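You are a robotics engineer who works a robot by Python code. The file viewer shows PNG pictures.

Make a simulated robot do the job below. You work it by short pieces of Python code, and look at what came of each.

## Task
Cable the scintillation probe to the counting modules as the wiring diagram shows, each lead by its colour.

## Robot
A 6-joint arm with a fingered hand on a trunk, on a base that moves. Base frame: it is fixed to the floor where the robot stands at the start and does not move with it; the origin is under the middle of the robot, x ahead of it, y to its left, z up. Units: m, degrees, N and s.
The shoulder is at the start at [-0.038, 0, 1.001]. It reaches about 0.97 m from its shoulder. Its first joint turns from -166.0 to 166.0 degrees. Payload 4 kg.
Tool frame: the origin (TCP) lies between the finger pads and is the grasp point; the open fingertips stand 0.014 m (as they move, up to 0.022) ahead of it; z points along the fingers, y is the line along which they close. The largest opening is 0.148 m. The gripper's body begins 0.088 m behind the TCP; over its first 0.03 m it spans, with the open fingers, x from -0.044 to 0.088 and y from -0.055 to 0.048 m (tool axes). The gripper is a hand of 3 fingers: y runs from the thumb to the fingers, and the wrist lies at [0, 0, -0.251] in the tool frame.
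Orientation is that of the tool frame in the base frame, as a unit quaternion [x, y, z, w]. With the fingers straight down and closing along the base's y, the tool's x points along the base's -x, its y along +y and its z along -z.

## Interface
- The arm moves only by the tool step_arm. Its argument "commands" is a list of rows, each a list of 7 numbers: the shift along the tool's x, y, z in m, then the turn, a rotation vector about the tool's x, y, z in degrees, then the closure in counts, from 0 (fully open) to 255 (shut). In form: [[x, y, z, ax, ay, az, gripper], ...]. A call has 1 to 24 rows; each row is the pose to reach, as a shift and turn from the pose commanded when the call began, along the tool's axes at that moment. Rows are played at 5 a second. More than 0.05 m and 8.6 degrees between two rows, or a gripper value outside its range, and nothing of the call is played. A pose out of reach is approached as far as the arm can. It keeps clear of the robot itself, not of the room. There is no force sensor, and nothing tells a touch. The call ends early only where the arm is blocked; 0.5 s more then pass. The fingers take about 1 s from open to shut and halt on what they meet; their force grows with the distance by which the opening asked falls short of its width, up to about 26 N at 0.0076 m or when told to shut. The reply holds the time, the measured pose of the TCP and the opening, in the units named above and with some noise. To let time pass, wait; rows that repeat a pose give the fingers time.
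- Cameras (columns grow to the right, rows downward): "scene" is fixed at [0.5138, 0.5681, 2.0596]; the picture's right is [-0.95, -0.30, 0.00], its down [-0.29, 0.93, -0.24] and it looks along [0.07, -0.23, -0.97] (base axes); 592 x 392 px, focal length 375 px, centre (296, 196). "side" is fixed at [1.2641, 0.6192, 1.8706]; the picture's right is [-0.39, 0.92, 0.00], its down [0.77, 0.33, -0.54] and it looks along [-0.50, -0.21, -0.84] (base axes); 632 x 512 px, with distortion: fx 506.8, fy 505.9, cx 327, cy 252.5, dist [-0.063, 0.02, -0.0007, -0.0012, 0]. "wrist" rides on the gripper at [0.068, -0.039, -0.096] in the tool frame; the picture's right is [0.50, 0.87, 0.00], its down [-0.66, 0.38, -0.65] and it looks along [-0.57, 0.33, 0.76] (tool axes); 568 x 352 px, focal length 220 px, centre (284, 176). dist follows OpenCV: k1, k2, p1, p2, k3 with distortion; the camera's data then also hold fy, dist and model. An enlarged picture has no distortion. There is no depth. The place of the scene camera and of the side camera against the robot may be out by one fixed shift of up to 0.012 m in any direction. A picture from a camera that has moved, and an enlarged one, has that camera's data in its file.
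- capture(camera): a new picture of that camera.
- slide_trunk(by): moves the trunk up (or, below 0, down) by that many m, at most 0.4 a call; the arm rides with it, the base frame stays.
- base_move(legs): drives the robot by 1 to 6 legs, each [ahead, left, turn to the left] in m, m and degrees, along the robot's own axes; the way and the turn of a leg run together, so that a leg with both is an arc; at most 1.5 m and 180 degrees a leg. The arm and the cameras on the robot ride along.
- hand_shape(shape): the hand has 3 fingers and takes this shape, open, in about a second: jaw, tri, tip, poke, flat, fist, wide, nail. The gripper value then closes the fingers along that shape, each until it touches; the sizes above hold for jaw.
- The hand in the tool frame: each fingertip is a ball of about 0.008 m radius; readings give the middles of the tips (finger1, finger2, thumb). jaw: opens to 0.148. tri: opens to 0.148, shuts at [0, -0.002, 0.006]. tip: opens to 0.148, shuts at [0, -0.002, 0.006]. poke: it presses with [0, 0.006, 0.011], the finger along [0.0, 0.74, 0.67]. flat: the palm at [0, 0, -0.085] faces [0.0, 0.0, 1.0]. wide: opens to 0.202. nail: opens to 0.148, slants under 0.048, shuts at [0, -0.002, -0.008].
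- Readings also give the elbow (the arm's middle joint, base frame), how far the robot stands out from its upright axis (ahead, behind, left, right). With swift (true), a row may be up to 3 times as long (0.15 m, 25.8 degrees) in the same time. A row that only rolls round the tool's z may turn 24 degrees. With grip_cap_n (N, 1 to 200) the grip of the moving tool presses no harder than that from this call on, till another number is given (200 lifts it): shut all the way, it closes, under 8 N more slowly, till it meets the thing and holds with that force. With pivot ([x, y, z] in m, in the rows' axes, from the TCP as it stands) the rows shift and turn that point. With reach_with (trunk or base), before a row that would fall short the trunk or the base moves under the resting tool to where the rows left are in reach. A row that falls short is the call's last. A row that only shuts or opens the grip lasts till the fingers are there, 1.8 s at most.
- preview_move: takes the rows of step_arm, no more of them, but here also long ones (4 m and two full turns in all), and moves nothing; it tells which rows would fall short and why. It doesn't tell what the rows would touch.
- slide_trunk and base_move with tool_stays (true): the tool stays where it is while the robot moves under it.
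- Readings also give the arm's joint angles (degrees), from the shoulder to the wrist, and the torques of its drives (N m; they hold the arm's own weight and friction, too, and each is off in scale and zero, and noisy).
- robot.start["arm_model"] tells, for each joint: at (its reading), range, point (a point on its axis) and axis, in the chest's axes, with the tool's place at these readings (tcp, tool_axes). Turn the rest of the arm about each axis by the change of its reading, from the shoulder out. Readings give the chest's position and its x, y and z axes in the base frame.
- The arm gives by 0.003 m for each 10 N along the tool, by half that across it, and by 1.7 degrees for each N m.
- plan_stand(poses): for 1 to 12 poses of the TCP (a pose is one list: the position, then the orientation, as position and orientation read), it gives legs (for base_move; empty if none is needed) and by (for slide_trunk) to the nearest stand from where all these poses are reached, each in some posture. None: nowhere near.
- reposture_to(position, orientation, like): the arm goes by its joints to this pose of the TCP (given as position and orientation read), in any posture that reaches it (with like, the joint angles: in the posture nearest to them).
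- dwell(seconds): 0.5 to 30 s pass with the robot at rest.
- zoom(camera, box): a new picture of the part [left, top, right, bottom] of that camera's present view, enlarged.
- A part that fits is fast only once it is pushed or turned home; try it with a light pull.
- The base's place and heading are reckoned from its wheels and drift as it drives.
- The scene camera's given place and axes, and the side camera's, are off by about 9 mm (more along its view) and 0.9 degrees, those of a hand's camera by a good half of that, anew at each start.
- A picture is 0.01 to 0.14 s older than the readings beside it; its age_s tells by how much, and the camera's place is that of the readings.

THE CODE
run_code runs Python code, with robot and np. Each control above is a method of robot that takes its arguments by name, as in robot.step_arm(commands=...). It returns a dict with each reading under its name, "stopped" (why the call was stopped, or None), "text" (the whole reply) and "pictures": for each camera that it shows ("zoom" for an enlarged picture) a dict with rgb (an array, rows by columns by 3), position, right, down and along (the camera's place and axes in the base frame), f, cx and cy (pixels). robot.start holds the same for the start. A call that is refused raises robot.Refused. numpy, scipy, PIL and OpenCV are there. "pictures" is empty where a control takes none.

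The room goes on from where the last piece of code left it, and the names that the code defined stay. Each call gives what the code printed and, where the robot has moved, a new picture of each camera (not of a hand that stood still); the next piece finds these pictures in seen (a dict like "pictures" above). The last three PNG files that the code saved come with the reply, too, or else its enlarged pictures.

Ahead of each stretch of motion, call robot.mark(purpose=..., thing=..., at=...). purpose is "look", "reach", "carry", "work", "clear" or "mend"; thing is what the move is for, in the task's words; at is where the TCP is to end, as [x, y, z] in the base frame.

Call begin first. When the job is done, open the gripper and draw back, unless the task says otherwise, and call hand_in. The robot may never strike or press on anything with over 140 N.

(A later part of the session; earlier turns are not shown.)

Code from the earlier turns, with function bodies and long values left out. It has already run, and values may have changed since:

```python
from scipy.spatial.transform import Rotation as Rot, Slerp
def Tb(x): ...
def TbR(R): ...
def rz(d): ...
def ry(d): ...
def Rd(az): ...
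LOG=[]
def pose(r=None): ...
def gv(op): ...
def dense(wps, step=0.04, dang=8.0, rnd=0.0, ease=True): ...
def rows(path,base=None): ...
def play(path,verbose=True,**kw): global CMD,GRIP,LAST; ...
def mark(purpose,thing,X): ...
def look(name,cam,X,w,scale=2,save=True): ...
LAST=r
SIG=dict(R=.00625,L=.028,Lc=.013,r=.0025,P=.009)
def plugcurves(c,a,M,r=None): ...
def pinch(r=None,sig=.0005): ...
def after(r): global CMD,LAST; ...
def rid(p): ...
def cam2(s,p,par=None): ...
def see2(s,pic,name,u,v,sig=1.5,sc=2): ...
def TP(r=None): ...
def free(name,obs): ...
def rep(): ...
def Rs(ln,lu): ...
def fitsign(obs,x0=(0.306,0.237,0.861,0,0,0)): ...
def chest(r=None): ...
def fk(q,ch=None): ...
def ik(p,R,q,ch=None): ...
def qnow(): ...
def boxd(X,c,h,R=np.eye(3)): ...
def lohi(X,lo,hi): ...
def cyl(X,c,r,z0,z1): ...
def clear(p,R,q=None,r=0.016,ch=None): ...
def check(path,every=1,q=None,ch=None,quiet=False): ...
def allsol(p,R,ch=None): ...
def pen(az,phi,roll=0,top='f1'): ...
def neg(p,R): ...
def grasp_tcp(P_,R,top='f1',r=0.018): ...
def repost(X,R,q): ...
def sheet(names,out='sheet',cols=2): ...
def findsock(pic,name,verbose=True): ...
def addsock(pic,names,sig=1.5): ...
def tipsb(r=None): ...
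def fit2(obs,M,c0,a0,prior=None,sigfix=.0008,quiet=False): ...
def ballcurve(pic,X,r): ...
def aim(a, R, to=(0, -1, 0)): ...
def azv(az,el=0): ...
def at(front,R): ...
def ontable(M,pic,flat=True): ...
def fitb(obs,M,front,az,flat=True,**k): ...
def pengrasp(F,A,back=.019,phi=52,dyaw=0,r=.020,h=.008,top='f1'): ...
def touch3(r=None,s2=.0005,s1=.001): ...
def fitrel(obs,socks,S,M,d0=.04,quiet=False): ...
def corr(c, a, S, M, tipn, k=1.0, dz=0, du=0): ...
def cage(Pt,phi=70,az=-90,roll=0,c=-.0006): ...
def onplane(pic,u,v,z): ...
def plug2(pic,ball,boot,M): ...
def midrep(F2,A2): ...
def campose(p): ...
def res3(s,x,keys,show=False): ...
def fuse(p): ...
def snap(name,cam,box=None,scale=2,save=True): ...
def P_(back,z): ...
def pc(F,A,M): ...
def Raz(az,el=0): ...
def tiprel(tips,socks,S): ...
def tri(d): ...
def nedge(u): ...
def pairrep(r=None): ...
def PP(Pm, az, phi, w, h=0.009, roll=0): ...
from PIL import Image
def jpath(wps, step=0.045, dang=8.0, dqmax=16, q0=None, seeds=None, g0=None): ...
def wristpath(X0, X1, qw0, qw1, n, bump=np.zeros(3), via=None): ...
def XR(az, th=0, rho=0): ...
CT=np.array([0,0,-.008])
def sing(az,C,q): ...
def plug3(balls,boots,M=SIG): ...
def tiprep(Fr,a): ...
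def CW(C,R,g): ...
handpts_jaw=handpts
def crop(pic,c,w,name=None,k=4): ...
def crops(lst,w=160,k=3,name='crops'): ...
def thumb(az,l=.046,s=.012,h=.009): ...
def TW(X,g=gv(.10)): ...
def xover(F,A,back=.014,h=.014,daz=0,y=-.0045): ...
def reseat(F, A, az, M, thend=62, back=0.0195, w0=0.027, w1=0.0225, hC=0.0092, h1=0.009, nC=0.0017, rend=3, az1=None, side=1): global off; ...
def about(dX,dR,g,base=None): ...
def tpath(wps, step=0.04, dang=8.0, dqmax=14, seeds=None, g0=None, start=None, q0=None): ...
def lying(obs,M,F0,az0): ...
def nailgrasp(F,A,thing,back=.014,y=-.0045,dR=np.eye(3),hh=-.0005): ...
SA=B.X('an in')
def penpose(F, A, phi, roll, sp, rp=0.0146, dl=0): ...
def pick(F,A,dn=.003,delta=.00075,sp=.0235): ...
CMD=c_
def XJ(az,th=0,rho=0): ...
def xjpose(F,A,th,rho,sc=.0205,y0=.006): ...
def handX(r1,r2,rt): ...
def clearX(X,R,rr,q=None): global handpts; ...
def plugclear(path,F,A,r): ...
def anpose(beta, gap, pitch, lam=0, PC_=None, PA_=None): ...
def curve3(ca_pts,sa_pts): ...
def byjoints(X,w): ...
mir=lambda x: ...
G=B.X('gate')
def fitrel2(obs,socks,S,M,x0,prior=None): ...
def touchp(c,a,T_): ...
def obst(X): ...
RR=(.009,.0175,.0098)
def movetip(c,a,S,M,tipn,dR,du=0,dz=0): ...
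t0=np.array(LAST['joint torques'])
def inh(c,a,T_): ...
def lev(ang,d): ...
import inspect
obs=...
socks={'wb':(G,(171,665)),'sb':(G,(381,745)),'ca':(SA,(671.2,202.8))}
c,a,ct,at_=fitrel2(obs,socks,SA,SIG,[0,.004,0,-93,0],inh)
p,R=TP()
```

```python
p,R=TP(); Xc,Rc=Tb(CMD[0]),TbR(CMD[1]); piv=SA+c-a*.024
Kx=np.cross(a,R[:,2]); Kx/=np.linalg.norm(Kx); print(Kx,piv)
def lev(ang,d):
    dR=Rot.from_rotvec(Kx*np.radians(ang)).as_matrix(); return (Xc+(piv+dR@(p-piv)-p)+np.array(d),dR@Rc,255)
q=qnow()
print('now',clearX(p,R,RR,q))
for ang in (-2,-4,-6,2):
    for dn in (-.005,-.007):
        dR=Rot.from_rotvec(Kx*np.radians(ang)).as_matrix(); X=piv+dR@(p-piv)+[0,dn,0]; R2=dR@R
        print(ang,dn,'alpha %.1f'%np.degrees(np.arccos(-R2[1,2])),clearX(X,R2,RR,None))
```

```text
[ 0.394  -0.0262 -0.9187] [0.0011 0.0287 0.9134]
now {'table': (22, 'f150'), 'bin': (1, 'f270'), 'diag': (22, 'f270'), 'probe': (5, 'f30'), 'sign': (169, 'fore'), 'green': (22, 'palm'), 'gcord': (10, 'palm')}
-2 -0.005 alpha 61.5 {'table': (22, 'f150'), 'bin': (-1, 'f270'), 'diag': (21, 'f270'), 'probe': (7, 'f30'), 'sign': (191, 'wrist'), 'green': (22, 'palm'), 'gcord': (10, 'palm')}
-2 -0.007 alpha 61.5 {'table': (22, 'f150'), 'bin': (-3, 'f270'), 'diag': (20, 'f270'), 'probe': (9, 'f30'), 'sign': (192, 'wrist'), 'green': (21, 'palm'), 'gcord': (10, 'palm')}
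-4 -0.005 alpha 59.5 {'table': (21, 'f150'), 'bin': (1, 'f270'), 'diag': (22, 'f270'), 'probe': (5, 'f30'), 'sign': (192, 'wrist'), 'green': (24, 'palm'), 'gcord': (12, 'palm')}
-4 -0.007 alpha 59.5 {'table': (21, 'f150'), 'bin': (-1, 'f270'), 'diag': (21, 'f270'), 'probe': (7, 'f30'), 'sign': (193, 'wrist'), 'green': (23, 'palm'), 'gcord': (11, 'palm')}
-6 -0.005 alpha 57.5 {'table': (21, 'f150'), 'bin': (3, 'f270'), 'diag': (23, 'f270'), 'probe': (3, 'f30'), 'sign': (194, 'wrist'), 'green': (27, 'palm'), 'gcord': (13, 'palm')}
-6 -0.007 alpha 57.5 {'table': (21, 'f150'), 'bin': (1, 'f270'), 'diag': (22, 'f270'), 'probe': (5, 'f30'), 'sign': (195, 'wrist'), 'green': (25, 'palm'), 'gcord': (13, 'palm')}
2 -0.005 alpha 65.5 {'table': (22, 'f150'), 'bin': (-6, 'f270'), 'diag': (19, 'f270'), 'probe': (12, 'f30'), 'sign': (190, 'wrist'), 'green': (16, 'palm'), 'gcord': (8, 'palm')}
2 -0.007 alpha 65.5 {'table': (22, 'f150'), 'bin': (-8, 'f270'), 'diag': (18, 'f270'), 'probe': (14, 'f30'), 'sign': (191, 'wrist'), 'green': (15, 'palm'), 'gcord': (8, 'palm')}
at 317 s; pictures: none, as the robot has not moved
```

```python
mark('work','blue lead',p+[-.001,-.005,0])
play([lev(-1.5,[-.0005,-.002,0]),lev(-3,[-.001,-.0042,0]),lev(-4.3,[-.001,-.0065,0])])
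print(np.array(LAST['joint torques'])-t0)
snap('wb','wrist',[184,130,354,235]); look('sb','side',SA+[.015,.03,.01],70); look('ca','scene',SA+[.02,.05,0],90)
```

```text
t 317.7 stopped None TCP [0.0008 0.0234 0.9225] z [-0.7938 -0.5143 -0.3245] yaz 104.0 w 0.0098
  cmd-meas mm [ 0.7519 -3.2673  1.4028] deg [-0.0999  0.1447  0.0196]
  tips [[0.0061, 0.0041, 0.0041], [-0.013, 0.0111, 0.0058], [-0.0007, -0.0055, 0.0029]] q [3.6, 54.8, 0.0, 95.6, -115.5, 58.4, -65.9] tau [-4.56, -29.19, -0.39, -6.7, -3.44, 0.17, 0.25]
[-4.55 -2.02  0.11 -2.93 -2.89 -0.4   0.13]
at 318 s; pictures: scene, wrist, side, wb.png, sb.png, ca.png
```

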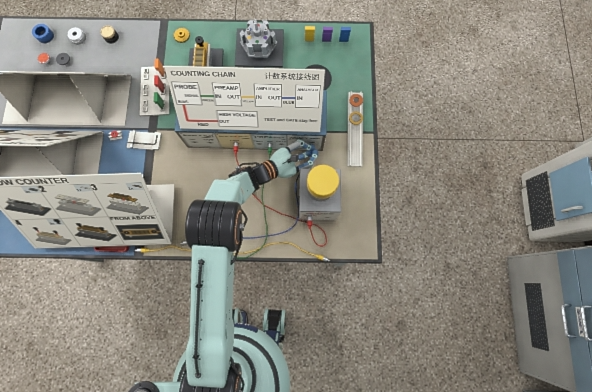

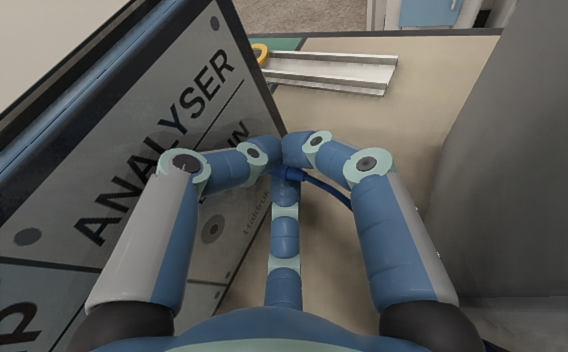

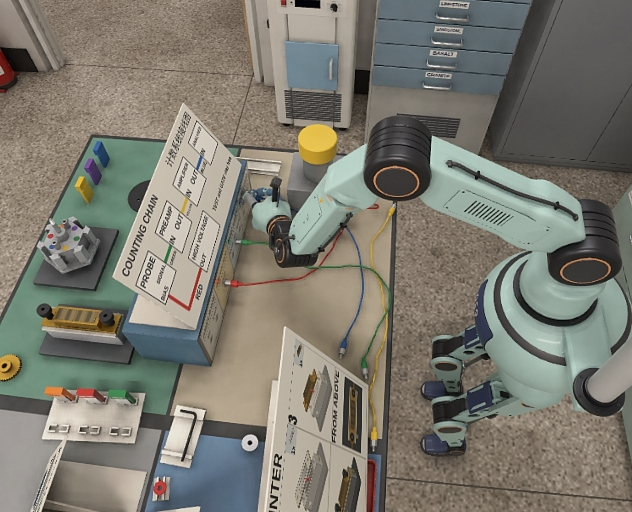

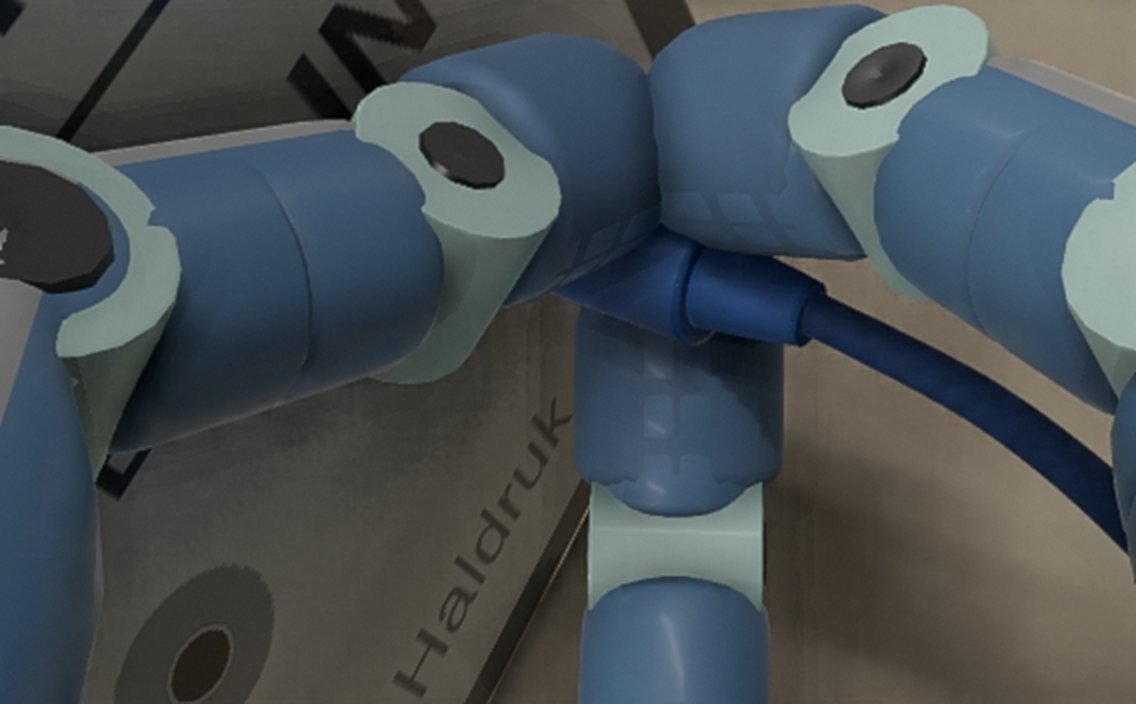

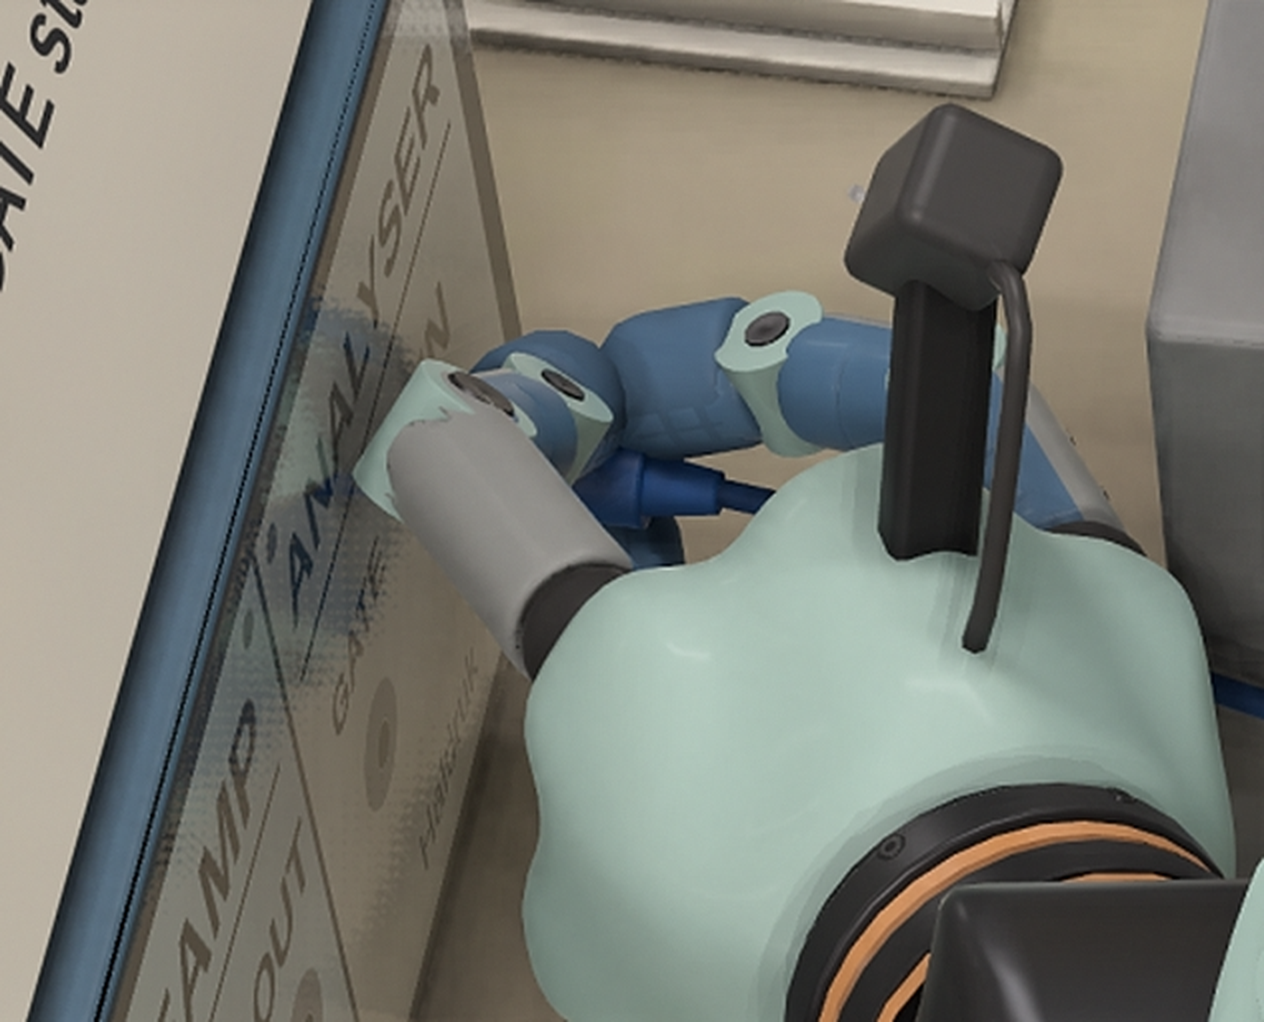

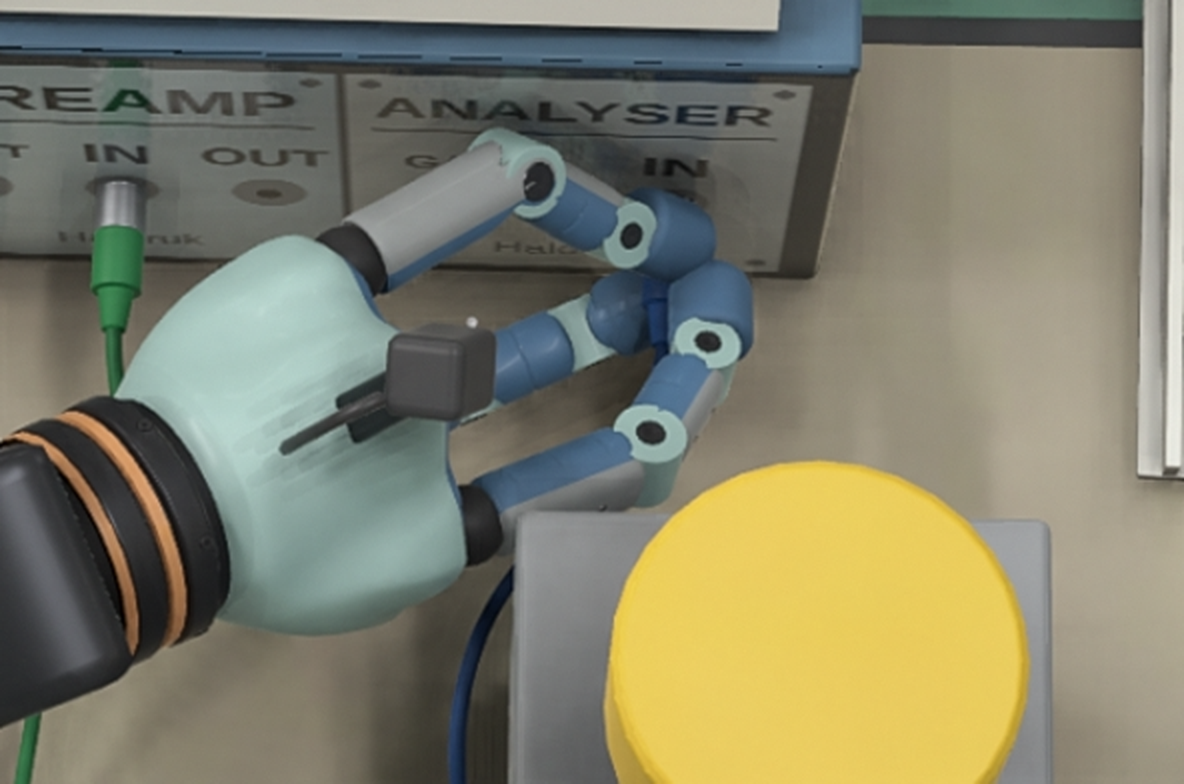

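```python
crops([('wb',(690,290)),('sb',(650,490)),('ca',(665,270))],w=280,k=2,name='crops')
```

```text
at 318 s; pictures: crops.png
```

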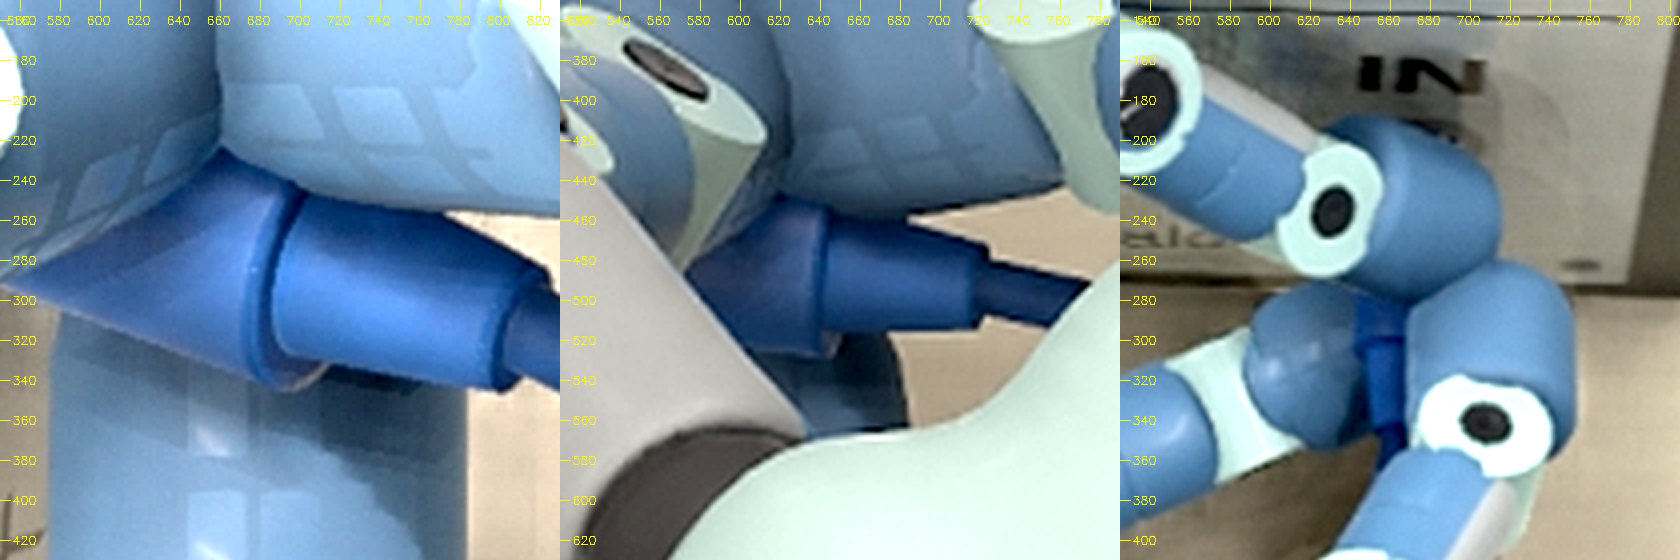

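```python
obs=[('wb','body',580,305),('wb','body',660,335.5),('wb','rear',682,295),('wb','boot',810,316),
     ('sb','body',612,526),('sb','body',632,528),('sb','rear',640,490),('sb','boot',720,494),
     ('ca','body',643,288),('ca','rear',658,300)]
socks={'wb':(G,(202,665)),'sb':(G,(381,745)),'ca':(SA,(671.2,202.8))}
c,a,ct,at_=fitrel2(obs,socks,SA,SIG,[0,.0,0,-90,0],inh)
p,R=TP(); q=qnow()
print(gv(.02),gv(.025),gv(.03))
```

```text
rel front [-0.  -0.3  0.1] tip [-0.2 -9.1  0.4] az -91.2 el 2.4 sd [0.3 0.3 0.4 0.7 1.1] offs {'wb': array([-0.2, -0.5,  0.4]), 'sb': array([ 0.1, -0.6,  0.1]), 'ca': array([-0.6, -0.6,  0.3])}
 res [-0.1  0.2 -0.8 -0.5  1.5 -0.4  0.2 -0.1 -1.   0.  -0.  -0.  -0.4  0.1 -4.6 -1.3 -0.   0.1]
 tool [-16.7 -11.4  16.4] [-0.45  -0.729  0.517] to z 58.9
   f1 along -27.9 toward tips 2.5 lateral 11.3;   f2 along -23.5 toward tips 1.8 lateral -8.7;   th along -18.4 toward tips -4.6 lateral 10.5;
220.54054054054055 211.92567567567565 203.3108108108108
at 318 s; pictures: none, as the robot has not moved
```

```python
from scipy.optimize import minimize
def cl2(X,R,r):
    H_,Rr,Nm=handpts_jaw(r); Xp=X+H_@R.T
    return {k:(d-Rr).min() for k,d in obst(Xp).items()}
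print({k:round(v*1000,1) for k,v in cl2(p,R,.0095).items()})
pts=[]
for du,dz in ((0,-.002),(.010,.001),(.024,.012),(.042,.032),(.06,.056),(.075,.085),(.085,.12)):
    best=None
    for yaw in np.arange(-14,8,1.):
        for dn in np.arange(-.002,.06,.001):
            if du==0 and abs(dn-.002)>.0021: continue
            X=p+[du,dn,dz]; R2=rz(yaw)@R; c_=cl2(X,R2,.017); m=min(c_['bin'],c_['probe'],c_['diag'],c_['green'],.02)-abs(yaw)*.0002
            if best is None or m>best[0]: best=(m,yaw,dn,c_)
    print(du,dz,'yaw',best[1],'dn %.3f'%best[2],{k:round(v*1000,1) for k,v in best[3].items()})
```

```text
{'table': np.float64(25.6), 'bin': np.float64(1.6), 'diag': np.float64(21.9), 'probe': np.float64(4.1), 'sign': np.float64(193.6), 'green': np.float64(25.4), 'gcord': np.float64(12.9)}
0 -0.002 yaw -1.0 dn 0.003 {'table': np.float64(19.8), 'bin': np.float64(0.9), 'diag': np.float64(20.8), 'probe': np.float64(1.1), 'sign': np.float64(192.0), 'green': np.float64(24.8), 'gcord': np.float64(11.1)}
0.01 0.001 yaw 0.0 dn 0.004 {'table': np.float64(22.8), 'bin': np.float64(2.7), 'diag': np.float64(19.5), 'probe': np.float64(3.3), 'sign': np.float64(182.8), 'green': np.float64(22.0), 'gcord': np.float64(8.5)}
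0.024 0.012 yaw 1.0 dn 0.006 {'table': np.float64(33.8), 'bin': np.float64(5.5), 'diag': np.float64(14.5), 'probe': np.float64(5.2), 'sign': np.float64(168.5), 'green': np.float64(25.9), 'gcord': np.float64(11.9)}
0.042 0.032 yaw 1.0 dn 0.009 {'table': np.float64(53.8), 'bin': np.float64(8.5), 'diag': np.float64(14.3), 'probe': np.float64(8.6), 'sign': np.float64(148.0), 'green': np.float64(27.1), 'gcord': np.float64(19.3)}
0.06 0.056 yaw -6.0 dn 0.021 {'table': np.float64(77.8), 'bin': np.float64(19.7), 'diag': np.float64(25.6), 'probe': np.float64(19.7), 'sign': np.float64(117.8), 'green': np.float64(30.0), 'gcord': np.float64(25.8)}
0.075 0.085 yaw 0.0 dn 0.013 {'table': np.float64(106.8), 'bin': np.float64(20.2), 'diag': np.float64(25.5), 'probe': np.float64(38.9), 'sign': np.float64(108.4), 'green': np.float64(50.6), 'gcord': np.float64(49.7)}
0.085 0.12 yaw 0.0 dn -0.002 {'table': np.float64(141.8), 'bin': np.float64(20.2), 'diag': np.float64(24.6), 'probe': np.float64(73.5), 'sign': np.float64(99.0), 'green': np.float64(82.1), 'gcord': np.float64(83.6)}
at 318 s; pictures: none, as the robot has not moved
```

```python
p,R=TP(); Xc,Rc=Tb(CMD[0]),TbR(CMD[1]); piv=SA+c-a*.024; pF,RF=p.copy(),R.copy()
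mark('work','blue lead',p+[0,.002,0])
play([lev(.5,[-.0005,.005,0]),lev(1,[-.001,.0095,.0003])])
print(np.array(LAST['joint torques'])-t0)
snap('wb','wrist',[184,130,354,235],save=False); look('sb','side',SA+[.015,.03,.01],70); look('ca','scene',SA+[.02,.05,0],90)
crops([('sb',(650,490)),('ca',(665,270))],w=280,k=2,name='crops')
```

```text
t 318.7 stopped None TCP [0.0005 0.0272 0.9217] z [-0.7997 -0.5043 -0.3258] yaz 103.3 w 0.0093
  cmd-meas mm [0.0179 2.3017 2.5072] deg [ 0.1451  0.1188 -0.2408]
  tips [[0.0059, 0.0025, 0.0037], [-0.0164, 0.0074, 0.0058], [0.0004, -0.0085, 0.0042]] q [3.5, 54.6, 0.0, 96.3, -115.2, 58.9, -65.6] tau [-0.95, -25.79, -0.29, -3.77, -0.06, 0.74, 0.07]
[-0.94  1.38  0.21  0.    0.49  0.17 -0.05]
at 319 s; pictures: scene, wrist, side, sb.png, ca.png, crops.png
```

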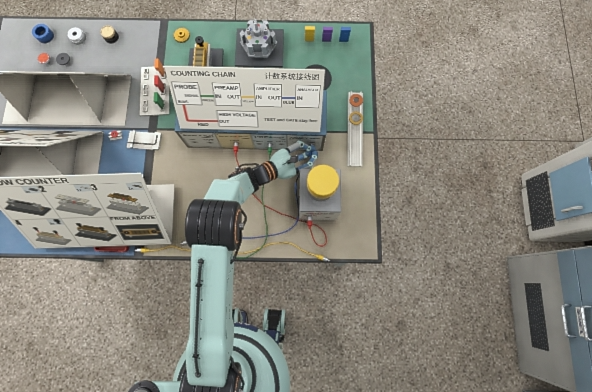

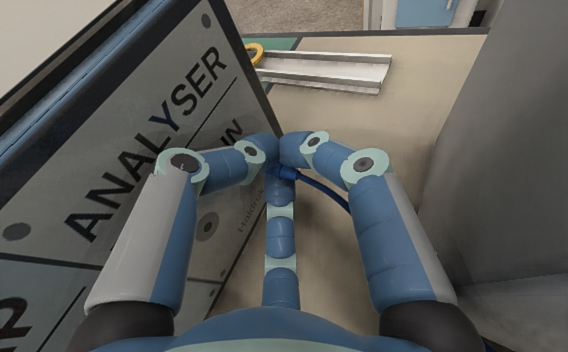

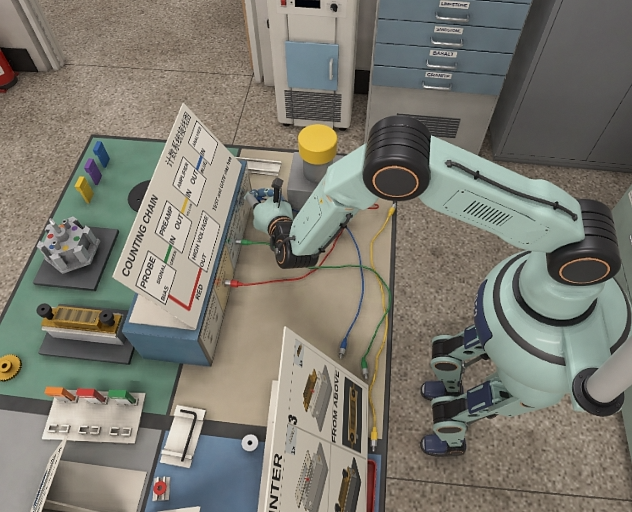

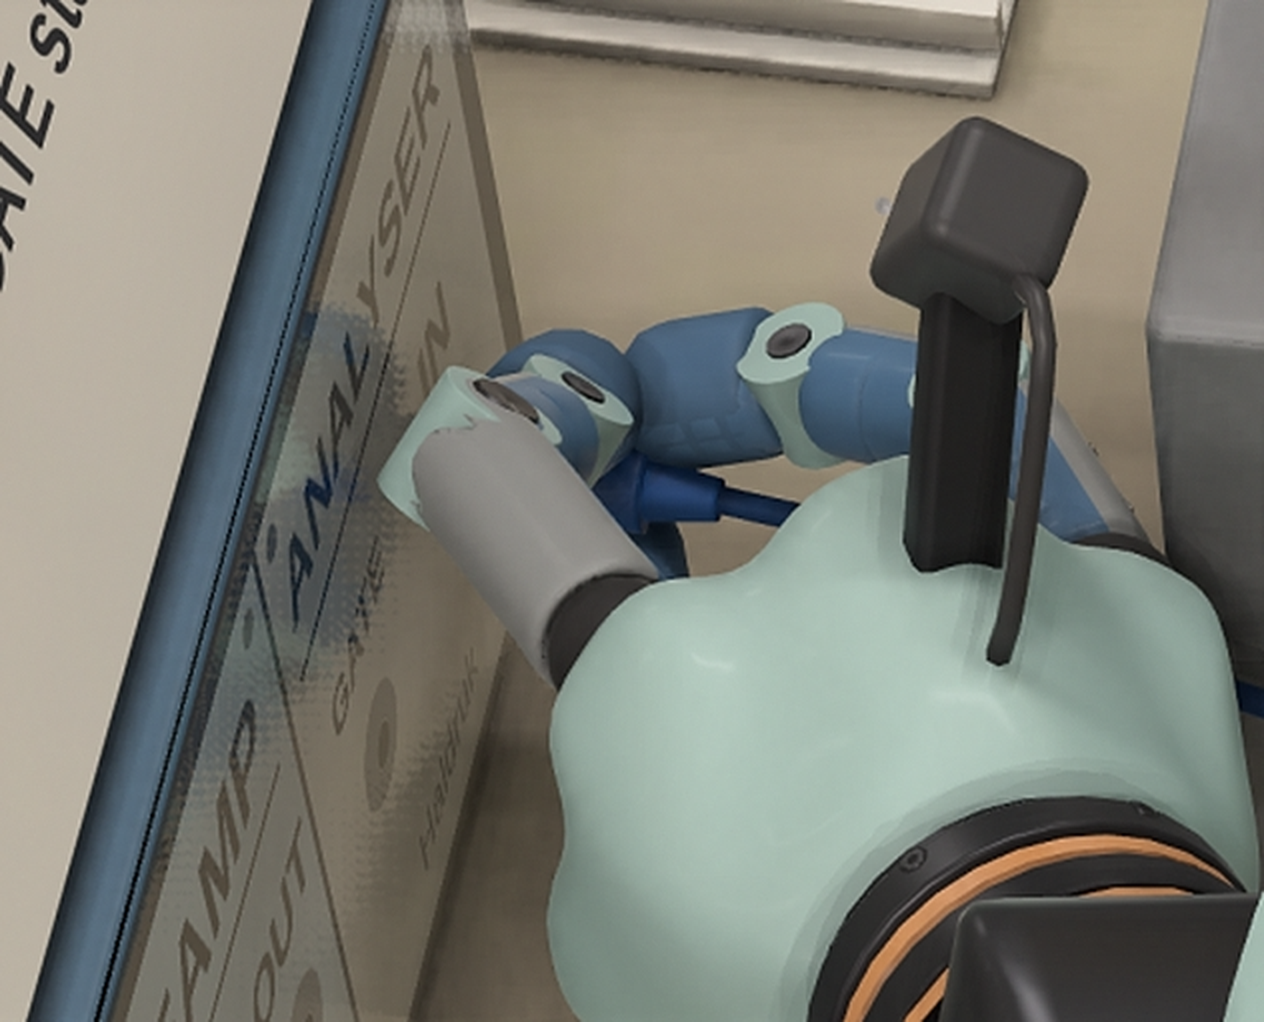

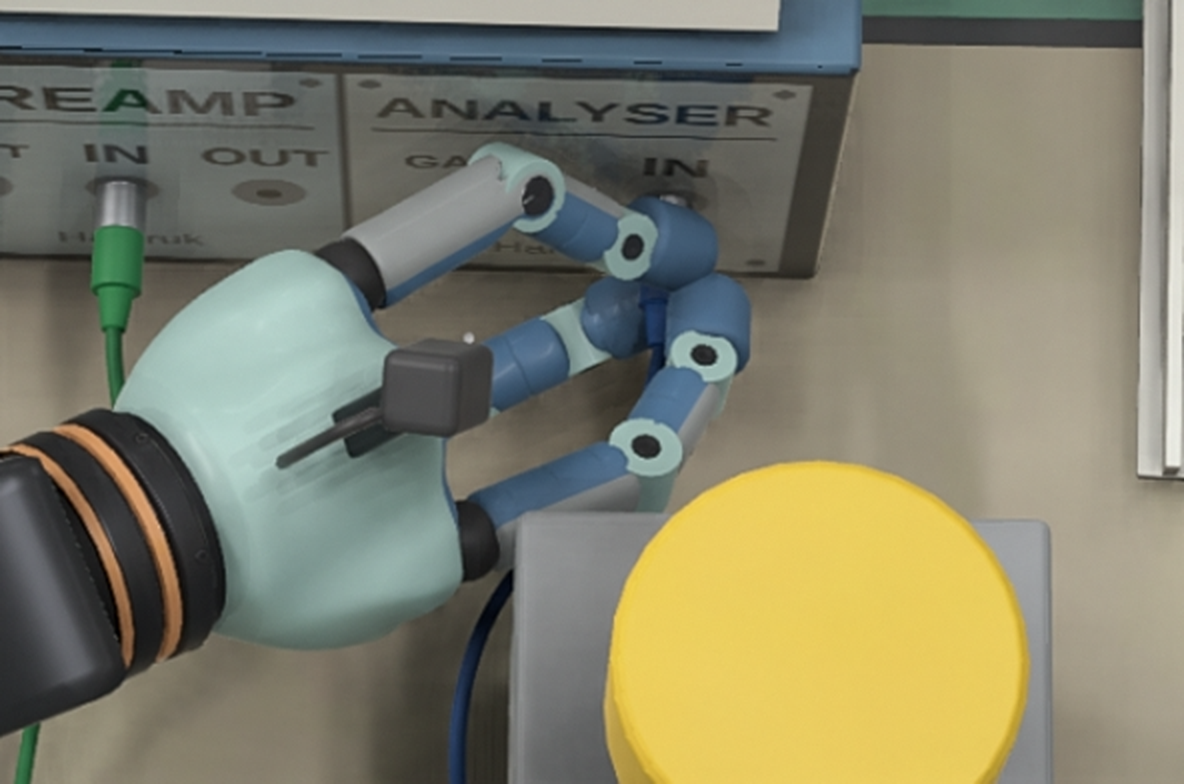

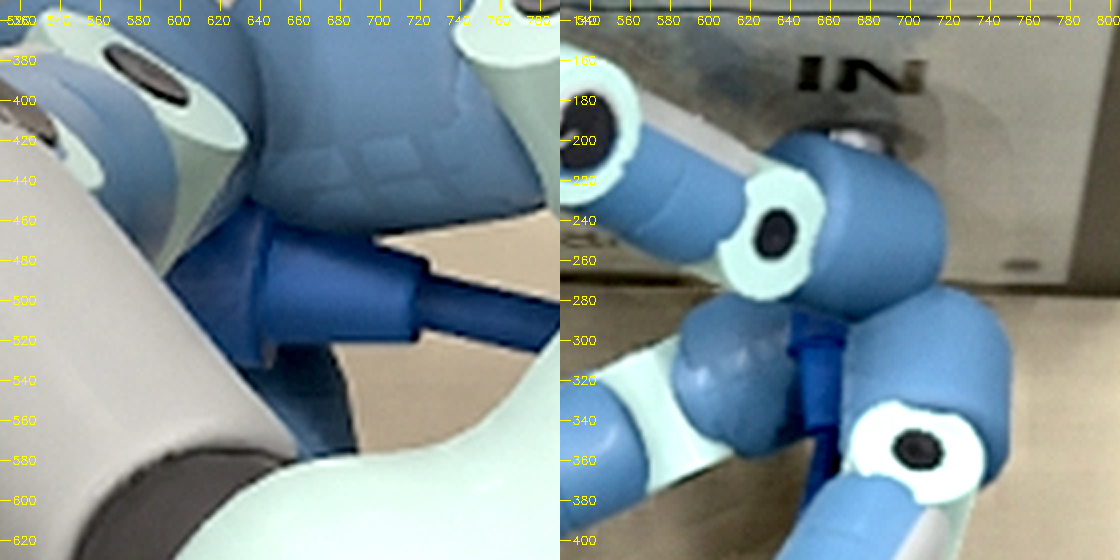

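```python
NE=np.array([-.0004,.0023,.0021])
g=gv(.018)
wp=[((0,.003,-.002),-1),((.010,.004,.001),0),((.024,.006,.012),1),((.042,.009,.032),1),((.06,.017,.056),-3),((.072,.03,.088),-6),((.078,.05,.125),-9)]
path=[(pF+np.array(d)+NE,rz(y)@RF,g) for d,y in wp]
path=[path[0]]+path
mark('clear','blue lead',path[-1][0])
pv=robot.preview_move(commands=rows(path)); print(pv['text'][:400])
play(path)
look('sb','side',SA+[.015,.03,.01],70); look('ca','scene',SA+[.02,.05,0],90)
```

```text
every row is in reach
fingertips at the last pose, as now bent (base frame): [[0.665, 0.245, 1.048], [0.676, 0.238, 1.03], [0.671, 0.235, 1.052]]
t 321.0 stopped None TCP [0.0786 0.0763 1.0481] z [-0.8609 -0.3866 -0.3308] yaz 95.0 w 0.018
  cmd-meas mm [0.3338 0.335  1.0859] deg [-0.3094  0.2779 -0.2981]
  tips [[0.0141, 0.0077, 0.0062], [-0.0143, 0.0075, 0.0056], [0.0001, -0.0172, 0.0054]] q [-7.0, 37.2, 0.0, 104.3, -93.0, 65.6, -78.5] tau [-1.27, -22.34, -0.37, -4.35, -0.58, 0.64, 0.04]
at 321 s; pictures: scene, wrist, side, sb.png, ca.png
```

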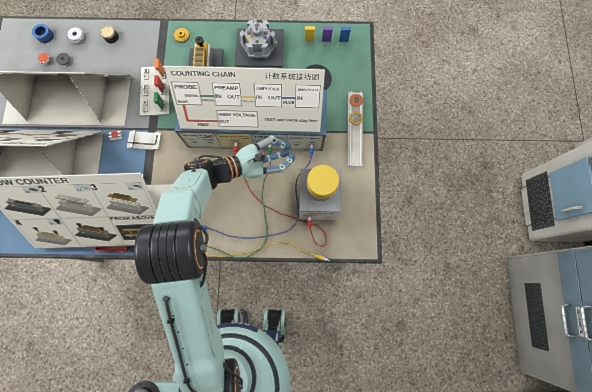

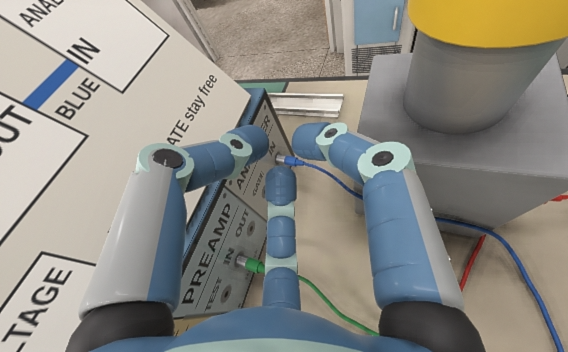

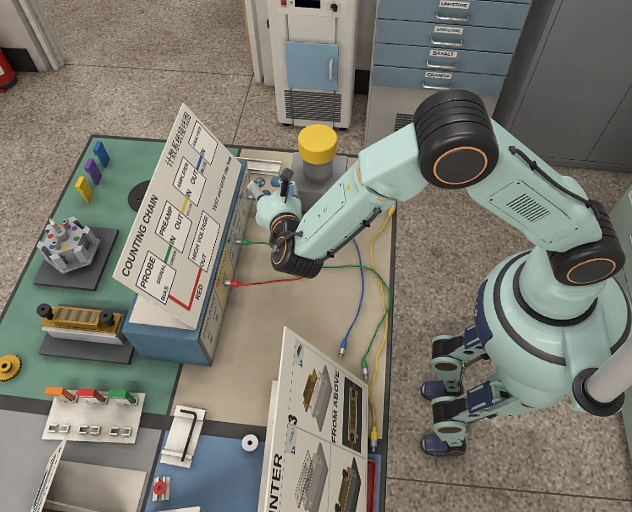

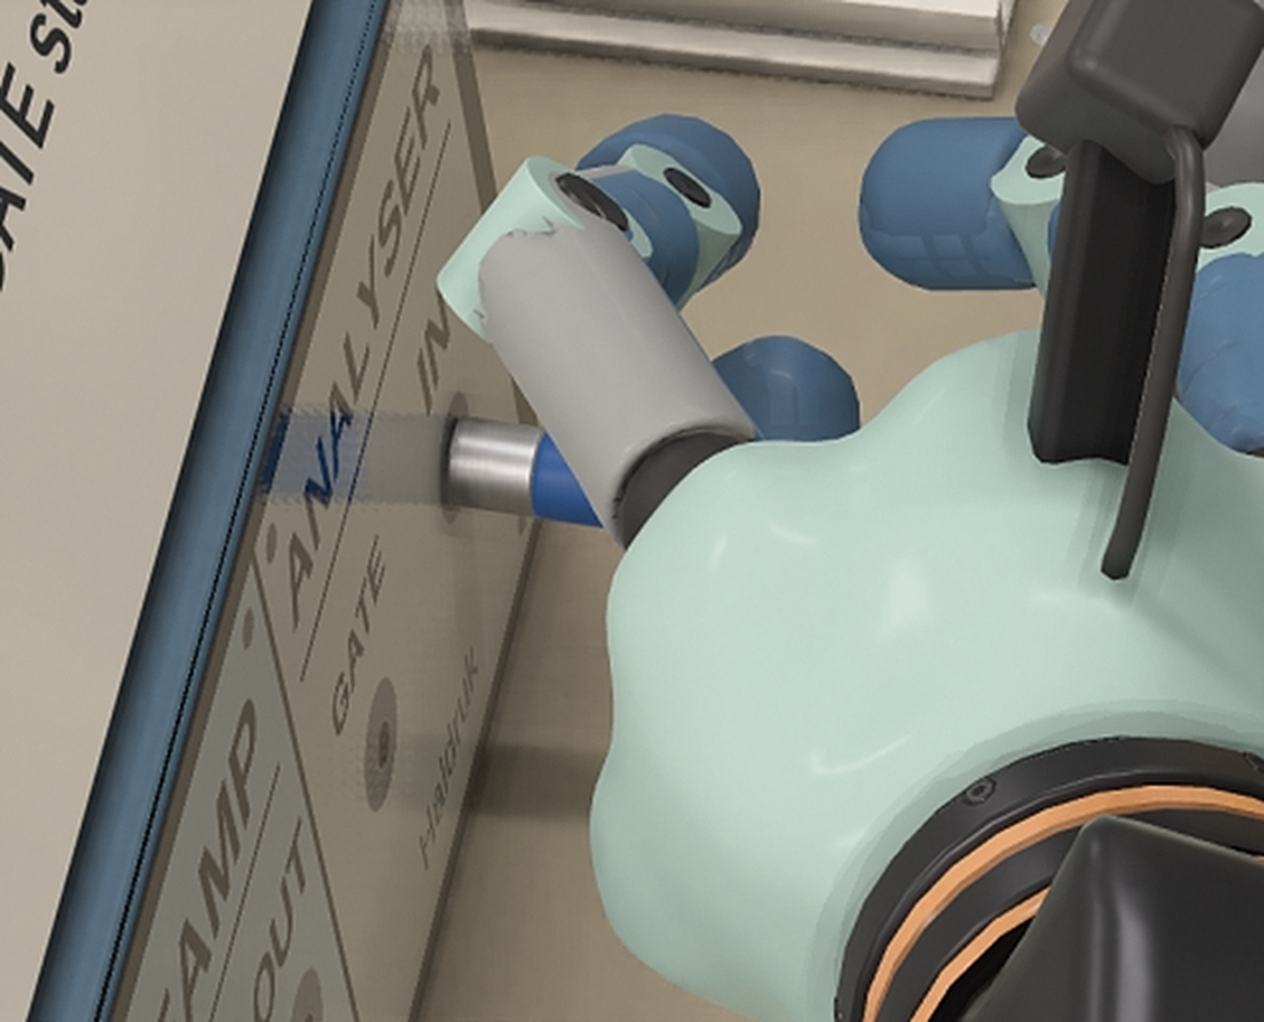

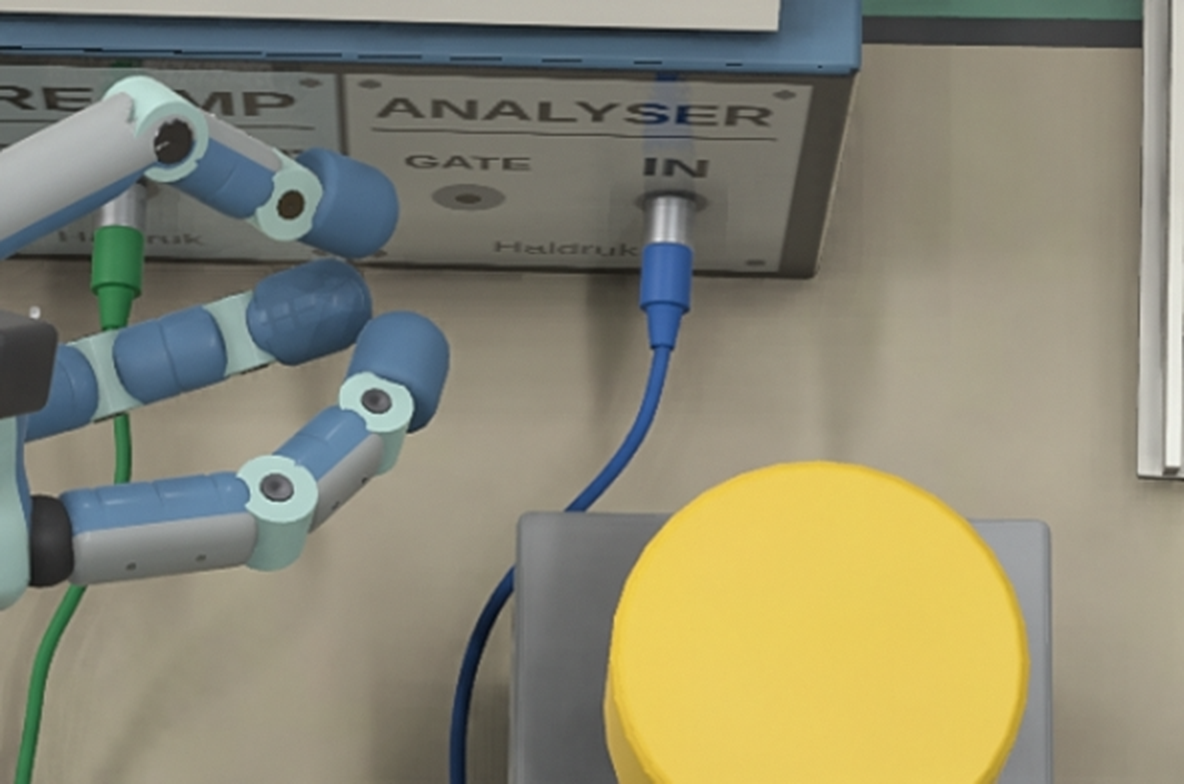

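```python
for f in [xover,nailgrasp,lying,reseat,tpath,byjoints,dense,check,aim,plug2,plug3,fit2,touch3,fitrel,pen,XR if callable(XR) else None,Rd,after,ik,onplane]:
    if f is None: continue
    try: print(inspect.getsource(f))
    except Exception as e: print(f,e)
print(CT,CW,XR,XJ)
look('s1','scene',[.2,.28,.86],300); look('s2','side',[.2,.3,.86],330); look('s3','scene',[-.04,.35,.86],70)
```

```text
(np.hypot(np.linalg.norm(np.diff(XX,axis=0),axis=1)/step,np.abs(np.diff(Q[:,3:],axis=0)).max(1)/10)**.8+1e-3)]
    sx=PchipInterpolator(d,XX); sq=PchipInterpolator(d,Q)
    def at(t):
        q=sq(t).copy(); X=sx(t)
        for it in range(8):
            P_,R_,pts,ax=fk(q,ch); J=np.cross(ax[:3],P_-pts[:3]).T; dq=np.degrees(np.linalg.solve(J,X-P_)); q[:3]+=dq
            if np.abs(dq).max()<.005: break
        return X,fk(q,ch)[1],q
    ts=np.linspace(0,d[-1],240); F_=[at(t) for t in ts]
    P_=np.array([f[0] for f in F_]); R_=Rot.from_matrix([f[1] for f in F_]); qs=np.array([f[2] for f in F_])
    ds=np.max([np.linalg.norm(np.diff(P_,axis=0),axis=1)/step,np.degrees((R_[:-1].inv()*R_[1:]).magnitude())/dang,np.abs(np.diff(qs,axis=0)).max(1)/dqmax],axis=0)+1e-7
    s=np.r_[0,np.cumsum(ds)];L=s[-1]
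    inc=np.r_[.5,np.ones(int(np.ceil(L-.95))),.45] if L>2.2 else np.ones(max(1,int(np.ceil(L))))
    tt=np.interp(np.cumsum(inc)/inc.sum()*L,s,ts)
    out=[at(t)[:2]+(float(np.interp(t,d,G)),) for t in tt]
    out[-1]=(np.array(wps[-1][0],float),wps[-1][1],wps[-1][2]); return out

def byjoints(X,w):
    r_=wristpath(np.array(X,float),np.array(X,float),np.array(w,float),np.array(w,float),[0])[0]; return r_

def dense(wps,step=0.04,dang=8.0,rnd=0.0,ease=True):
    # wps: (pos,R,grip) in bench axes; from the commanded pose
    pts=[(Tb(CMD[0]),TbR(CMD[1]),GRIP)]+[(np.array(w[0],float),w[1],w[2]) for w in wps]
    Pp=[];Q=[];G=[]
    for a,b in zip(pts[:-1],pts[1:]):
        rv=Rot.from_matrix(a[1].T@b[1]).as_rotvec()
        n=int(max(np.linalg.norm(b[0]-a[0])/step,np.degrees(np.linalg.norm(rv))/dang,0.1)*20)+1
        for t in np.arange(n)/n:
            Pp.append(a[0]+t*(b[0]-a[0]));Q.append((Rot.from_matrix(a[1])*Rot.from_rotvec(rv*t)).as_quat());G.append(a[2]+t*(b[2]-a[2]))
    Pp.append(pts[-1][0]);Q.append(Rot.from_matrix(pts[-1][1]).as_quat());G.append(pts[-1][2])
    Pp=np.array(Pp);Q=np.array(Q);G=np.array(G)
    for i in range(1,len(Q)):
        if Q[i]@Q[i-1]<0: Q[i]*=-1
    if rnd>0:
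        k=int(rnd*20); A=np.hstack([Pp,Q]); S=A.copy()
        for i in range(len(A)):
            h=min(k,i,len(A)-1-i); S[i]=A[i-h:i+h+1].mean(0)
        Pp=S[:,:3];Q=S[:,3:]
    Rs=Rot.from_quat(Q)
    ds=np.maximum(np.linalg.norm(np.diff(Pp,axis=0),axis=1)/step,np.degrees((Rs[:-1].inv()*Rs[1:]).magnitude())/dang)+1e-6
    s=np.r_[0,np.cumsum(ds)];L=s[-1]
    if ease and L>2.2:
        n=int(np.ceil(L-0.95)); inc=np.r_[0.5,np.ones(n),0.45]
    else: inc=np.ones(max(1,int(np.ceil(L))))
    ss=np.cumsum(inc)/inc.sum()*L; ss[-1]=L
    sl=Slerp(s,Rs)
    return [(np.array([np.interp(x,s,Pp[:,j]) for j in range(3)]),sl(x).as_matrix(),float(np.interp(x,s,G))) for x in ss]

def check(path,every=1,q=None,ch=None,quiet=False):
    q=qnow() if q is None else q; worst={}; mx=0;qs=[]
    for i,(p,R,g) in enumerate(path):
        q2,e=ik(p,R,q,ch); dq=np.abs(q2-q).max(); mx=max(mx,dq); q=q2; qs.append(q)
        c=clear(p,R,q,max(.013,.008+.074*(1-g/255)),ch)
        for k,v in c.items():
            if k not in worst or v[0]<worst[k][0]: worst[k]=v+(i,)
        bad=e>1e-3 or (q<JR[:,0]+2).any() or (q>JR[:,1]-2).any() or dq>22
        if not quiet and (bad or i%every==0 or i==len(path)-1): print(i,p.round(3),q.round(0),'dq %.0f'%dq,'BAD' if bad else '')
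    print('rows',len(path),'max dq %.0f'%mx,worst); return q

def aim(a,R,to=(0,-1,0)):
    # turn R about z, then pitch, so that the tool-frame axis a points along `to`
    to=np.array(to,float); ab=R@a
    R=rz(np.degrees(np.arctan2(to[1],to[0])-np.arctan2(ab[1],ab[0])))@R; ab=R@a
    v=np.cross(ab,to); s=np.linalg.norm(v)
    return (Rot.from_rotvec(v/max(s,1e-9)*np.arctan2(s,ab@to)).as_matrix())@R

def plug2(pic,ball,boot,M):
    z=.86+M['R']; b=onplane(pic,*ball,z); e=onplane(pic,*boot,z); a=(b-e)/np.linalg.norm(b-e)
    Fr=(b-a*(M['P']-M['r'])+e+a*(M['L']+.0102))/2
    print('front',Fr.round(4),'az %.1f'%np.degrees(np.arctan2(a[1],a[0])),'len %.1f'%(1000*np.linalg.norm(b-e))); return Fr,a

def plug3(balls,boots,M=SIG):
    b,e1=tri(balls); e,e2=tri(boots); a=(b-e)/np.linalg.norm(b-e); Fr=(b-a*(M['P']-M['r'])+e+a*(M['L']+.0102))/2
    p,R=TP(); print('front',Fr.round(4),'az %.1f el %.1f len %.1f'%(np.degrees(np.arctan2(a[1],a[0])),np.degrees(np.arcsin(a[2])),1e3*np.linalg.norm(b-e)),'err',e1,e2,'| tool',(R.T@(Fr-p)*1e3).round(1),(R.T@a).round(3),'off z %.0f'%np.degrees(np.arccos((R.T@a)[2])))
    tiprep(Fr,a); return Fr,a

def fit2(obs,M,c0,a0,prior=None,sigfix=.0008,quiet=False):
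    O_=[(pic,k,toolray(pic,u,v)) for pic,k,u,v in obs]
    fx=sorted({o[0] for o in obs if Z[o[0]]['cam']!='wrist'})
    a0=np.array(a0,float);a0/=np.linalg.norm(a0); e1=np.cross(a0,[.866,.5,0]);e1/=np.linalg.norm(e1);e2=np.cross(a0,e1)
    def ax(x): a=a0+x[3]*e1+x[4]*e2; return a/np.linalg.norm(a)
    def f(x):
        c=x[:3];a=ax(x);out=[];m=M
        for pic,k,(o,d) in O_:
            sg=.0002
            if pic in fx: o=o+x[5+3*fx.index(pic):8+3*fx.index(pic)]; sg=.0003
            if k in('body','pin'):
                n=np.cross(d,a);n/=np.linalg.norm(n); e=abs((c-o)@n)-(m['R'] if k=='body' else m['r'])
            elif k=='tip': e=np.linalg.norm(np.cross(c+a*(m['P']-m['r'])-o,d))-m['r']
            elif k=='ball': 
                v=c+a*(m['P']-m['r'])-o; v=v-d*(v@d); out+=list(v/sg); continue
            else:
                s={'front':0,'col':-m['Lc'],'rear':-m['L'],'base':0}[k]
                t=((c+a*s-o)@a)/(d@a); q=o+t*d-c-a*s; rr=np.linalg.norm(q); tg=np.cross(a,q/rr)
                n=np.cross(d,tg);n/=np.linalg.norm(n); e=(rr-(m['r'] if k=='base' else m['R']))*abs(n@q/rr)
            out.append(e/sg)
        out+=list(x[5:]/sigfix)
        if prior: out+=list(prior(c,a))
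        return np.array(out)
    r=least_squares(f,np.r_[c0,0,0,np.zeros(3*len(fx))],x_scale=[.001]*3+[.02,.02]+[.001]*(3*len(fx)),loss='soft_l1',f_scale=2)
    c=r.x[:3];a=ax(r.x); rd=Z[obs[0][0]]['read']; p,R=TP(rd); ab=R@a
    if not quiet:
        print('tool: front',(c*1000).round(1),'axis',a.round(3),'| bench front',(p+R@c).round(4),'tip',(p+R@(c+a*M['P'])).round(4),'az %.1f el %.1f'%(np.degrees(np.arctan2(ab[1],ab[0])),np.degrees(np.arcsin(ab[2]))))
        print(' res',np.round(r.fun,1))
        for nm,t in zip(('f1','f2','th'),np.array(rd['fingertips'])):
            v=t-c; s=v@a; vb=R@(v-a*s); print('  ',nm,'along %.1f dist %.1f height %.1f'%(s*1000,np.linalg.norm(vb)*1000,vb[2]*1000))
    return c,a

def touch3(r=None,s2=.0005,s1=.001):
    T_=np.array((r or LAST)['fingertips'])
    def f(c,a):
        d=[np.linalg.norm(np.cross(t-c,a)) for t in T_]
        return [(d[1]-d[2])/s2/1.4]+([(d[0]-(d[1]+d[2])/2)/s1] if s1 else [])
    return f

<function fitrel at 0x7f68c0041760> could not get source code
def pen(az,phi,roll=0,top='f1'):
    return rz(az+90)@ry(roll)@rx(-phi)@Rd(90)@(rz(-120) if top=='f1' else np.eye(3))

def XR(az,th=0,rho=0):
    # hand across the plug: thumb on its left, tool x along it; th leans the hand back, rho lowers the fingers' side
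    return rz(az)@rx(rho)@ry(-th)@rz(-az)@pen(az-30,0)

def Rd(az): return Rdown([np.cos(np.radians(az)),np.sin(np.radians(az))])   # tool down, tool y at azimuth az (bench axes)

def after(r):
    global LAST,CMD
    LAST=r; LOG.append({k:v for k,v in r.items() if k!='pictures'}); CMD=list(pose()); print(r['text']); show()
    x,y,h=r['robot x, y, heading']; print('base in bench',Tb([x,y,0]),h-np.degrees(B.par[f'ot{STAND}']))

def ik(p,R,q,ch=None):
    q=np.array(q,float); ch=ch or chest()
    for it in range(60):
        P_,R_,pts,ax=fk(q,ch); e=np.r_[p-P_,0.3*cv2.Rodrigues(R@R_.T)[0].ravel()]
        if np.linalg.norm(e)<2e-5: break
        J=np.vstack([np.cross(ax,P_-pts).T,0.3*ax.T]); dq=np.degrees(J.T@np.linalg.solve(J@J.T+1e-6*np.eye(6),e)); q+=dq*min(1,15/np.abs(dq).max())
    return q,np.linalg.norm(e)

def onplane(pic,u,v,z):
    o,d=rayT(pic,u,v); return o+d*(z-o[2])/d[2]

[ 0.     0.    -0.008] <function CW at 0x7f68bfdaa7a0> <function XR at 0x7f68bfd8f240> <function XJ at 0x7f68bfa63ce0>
at 321 s; pictures: s1.png, s2.png, s3.png
```

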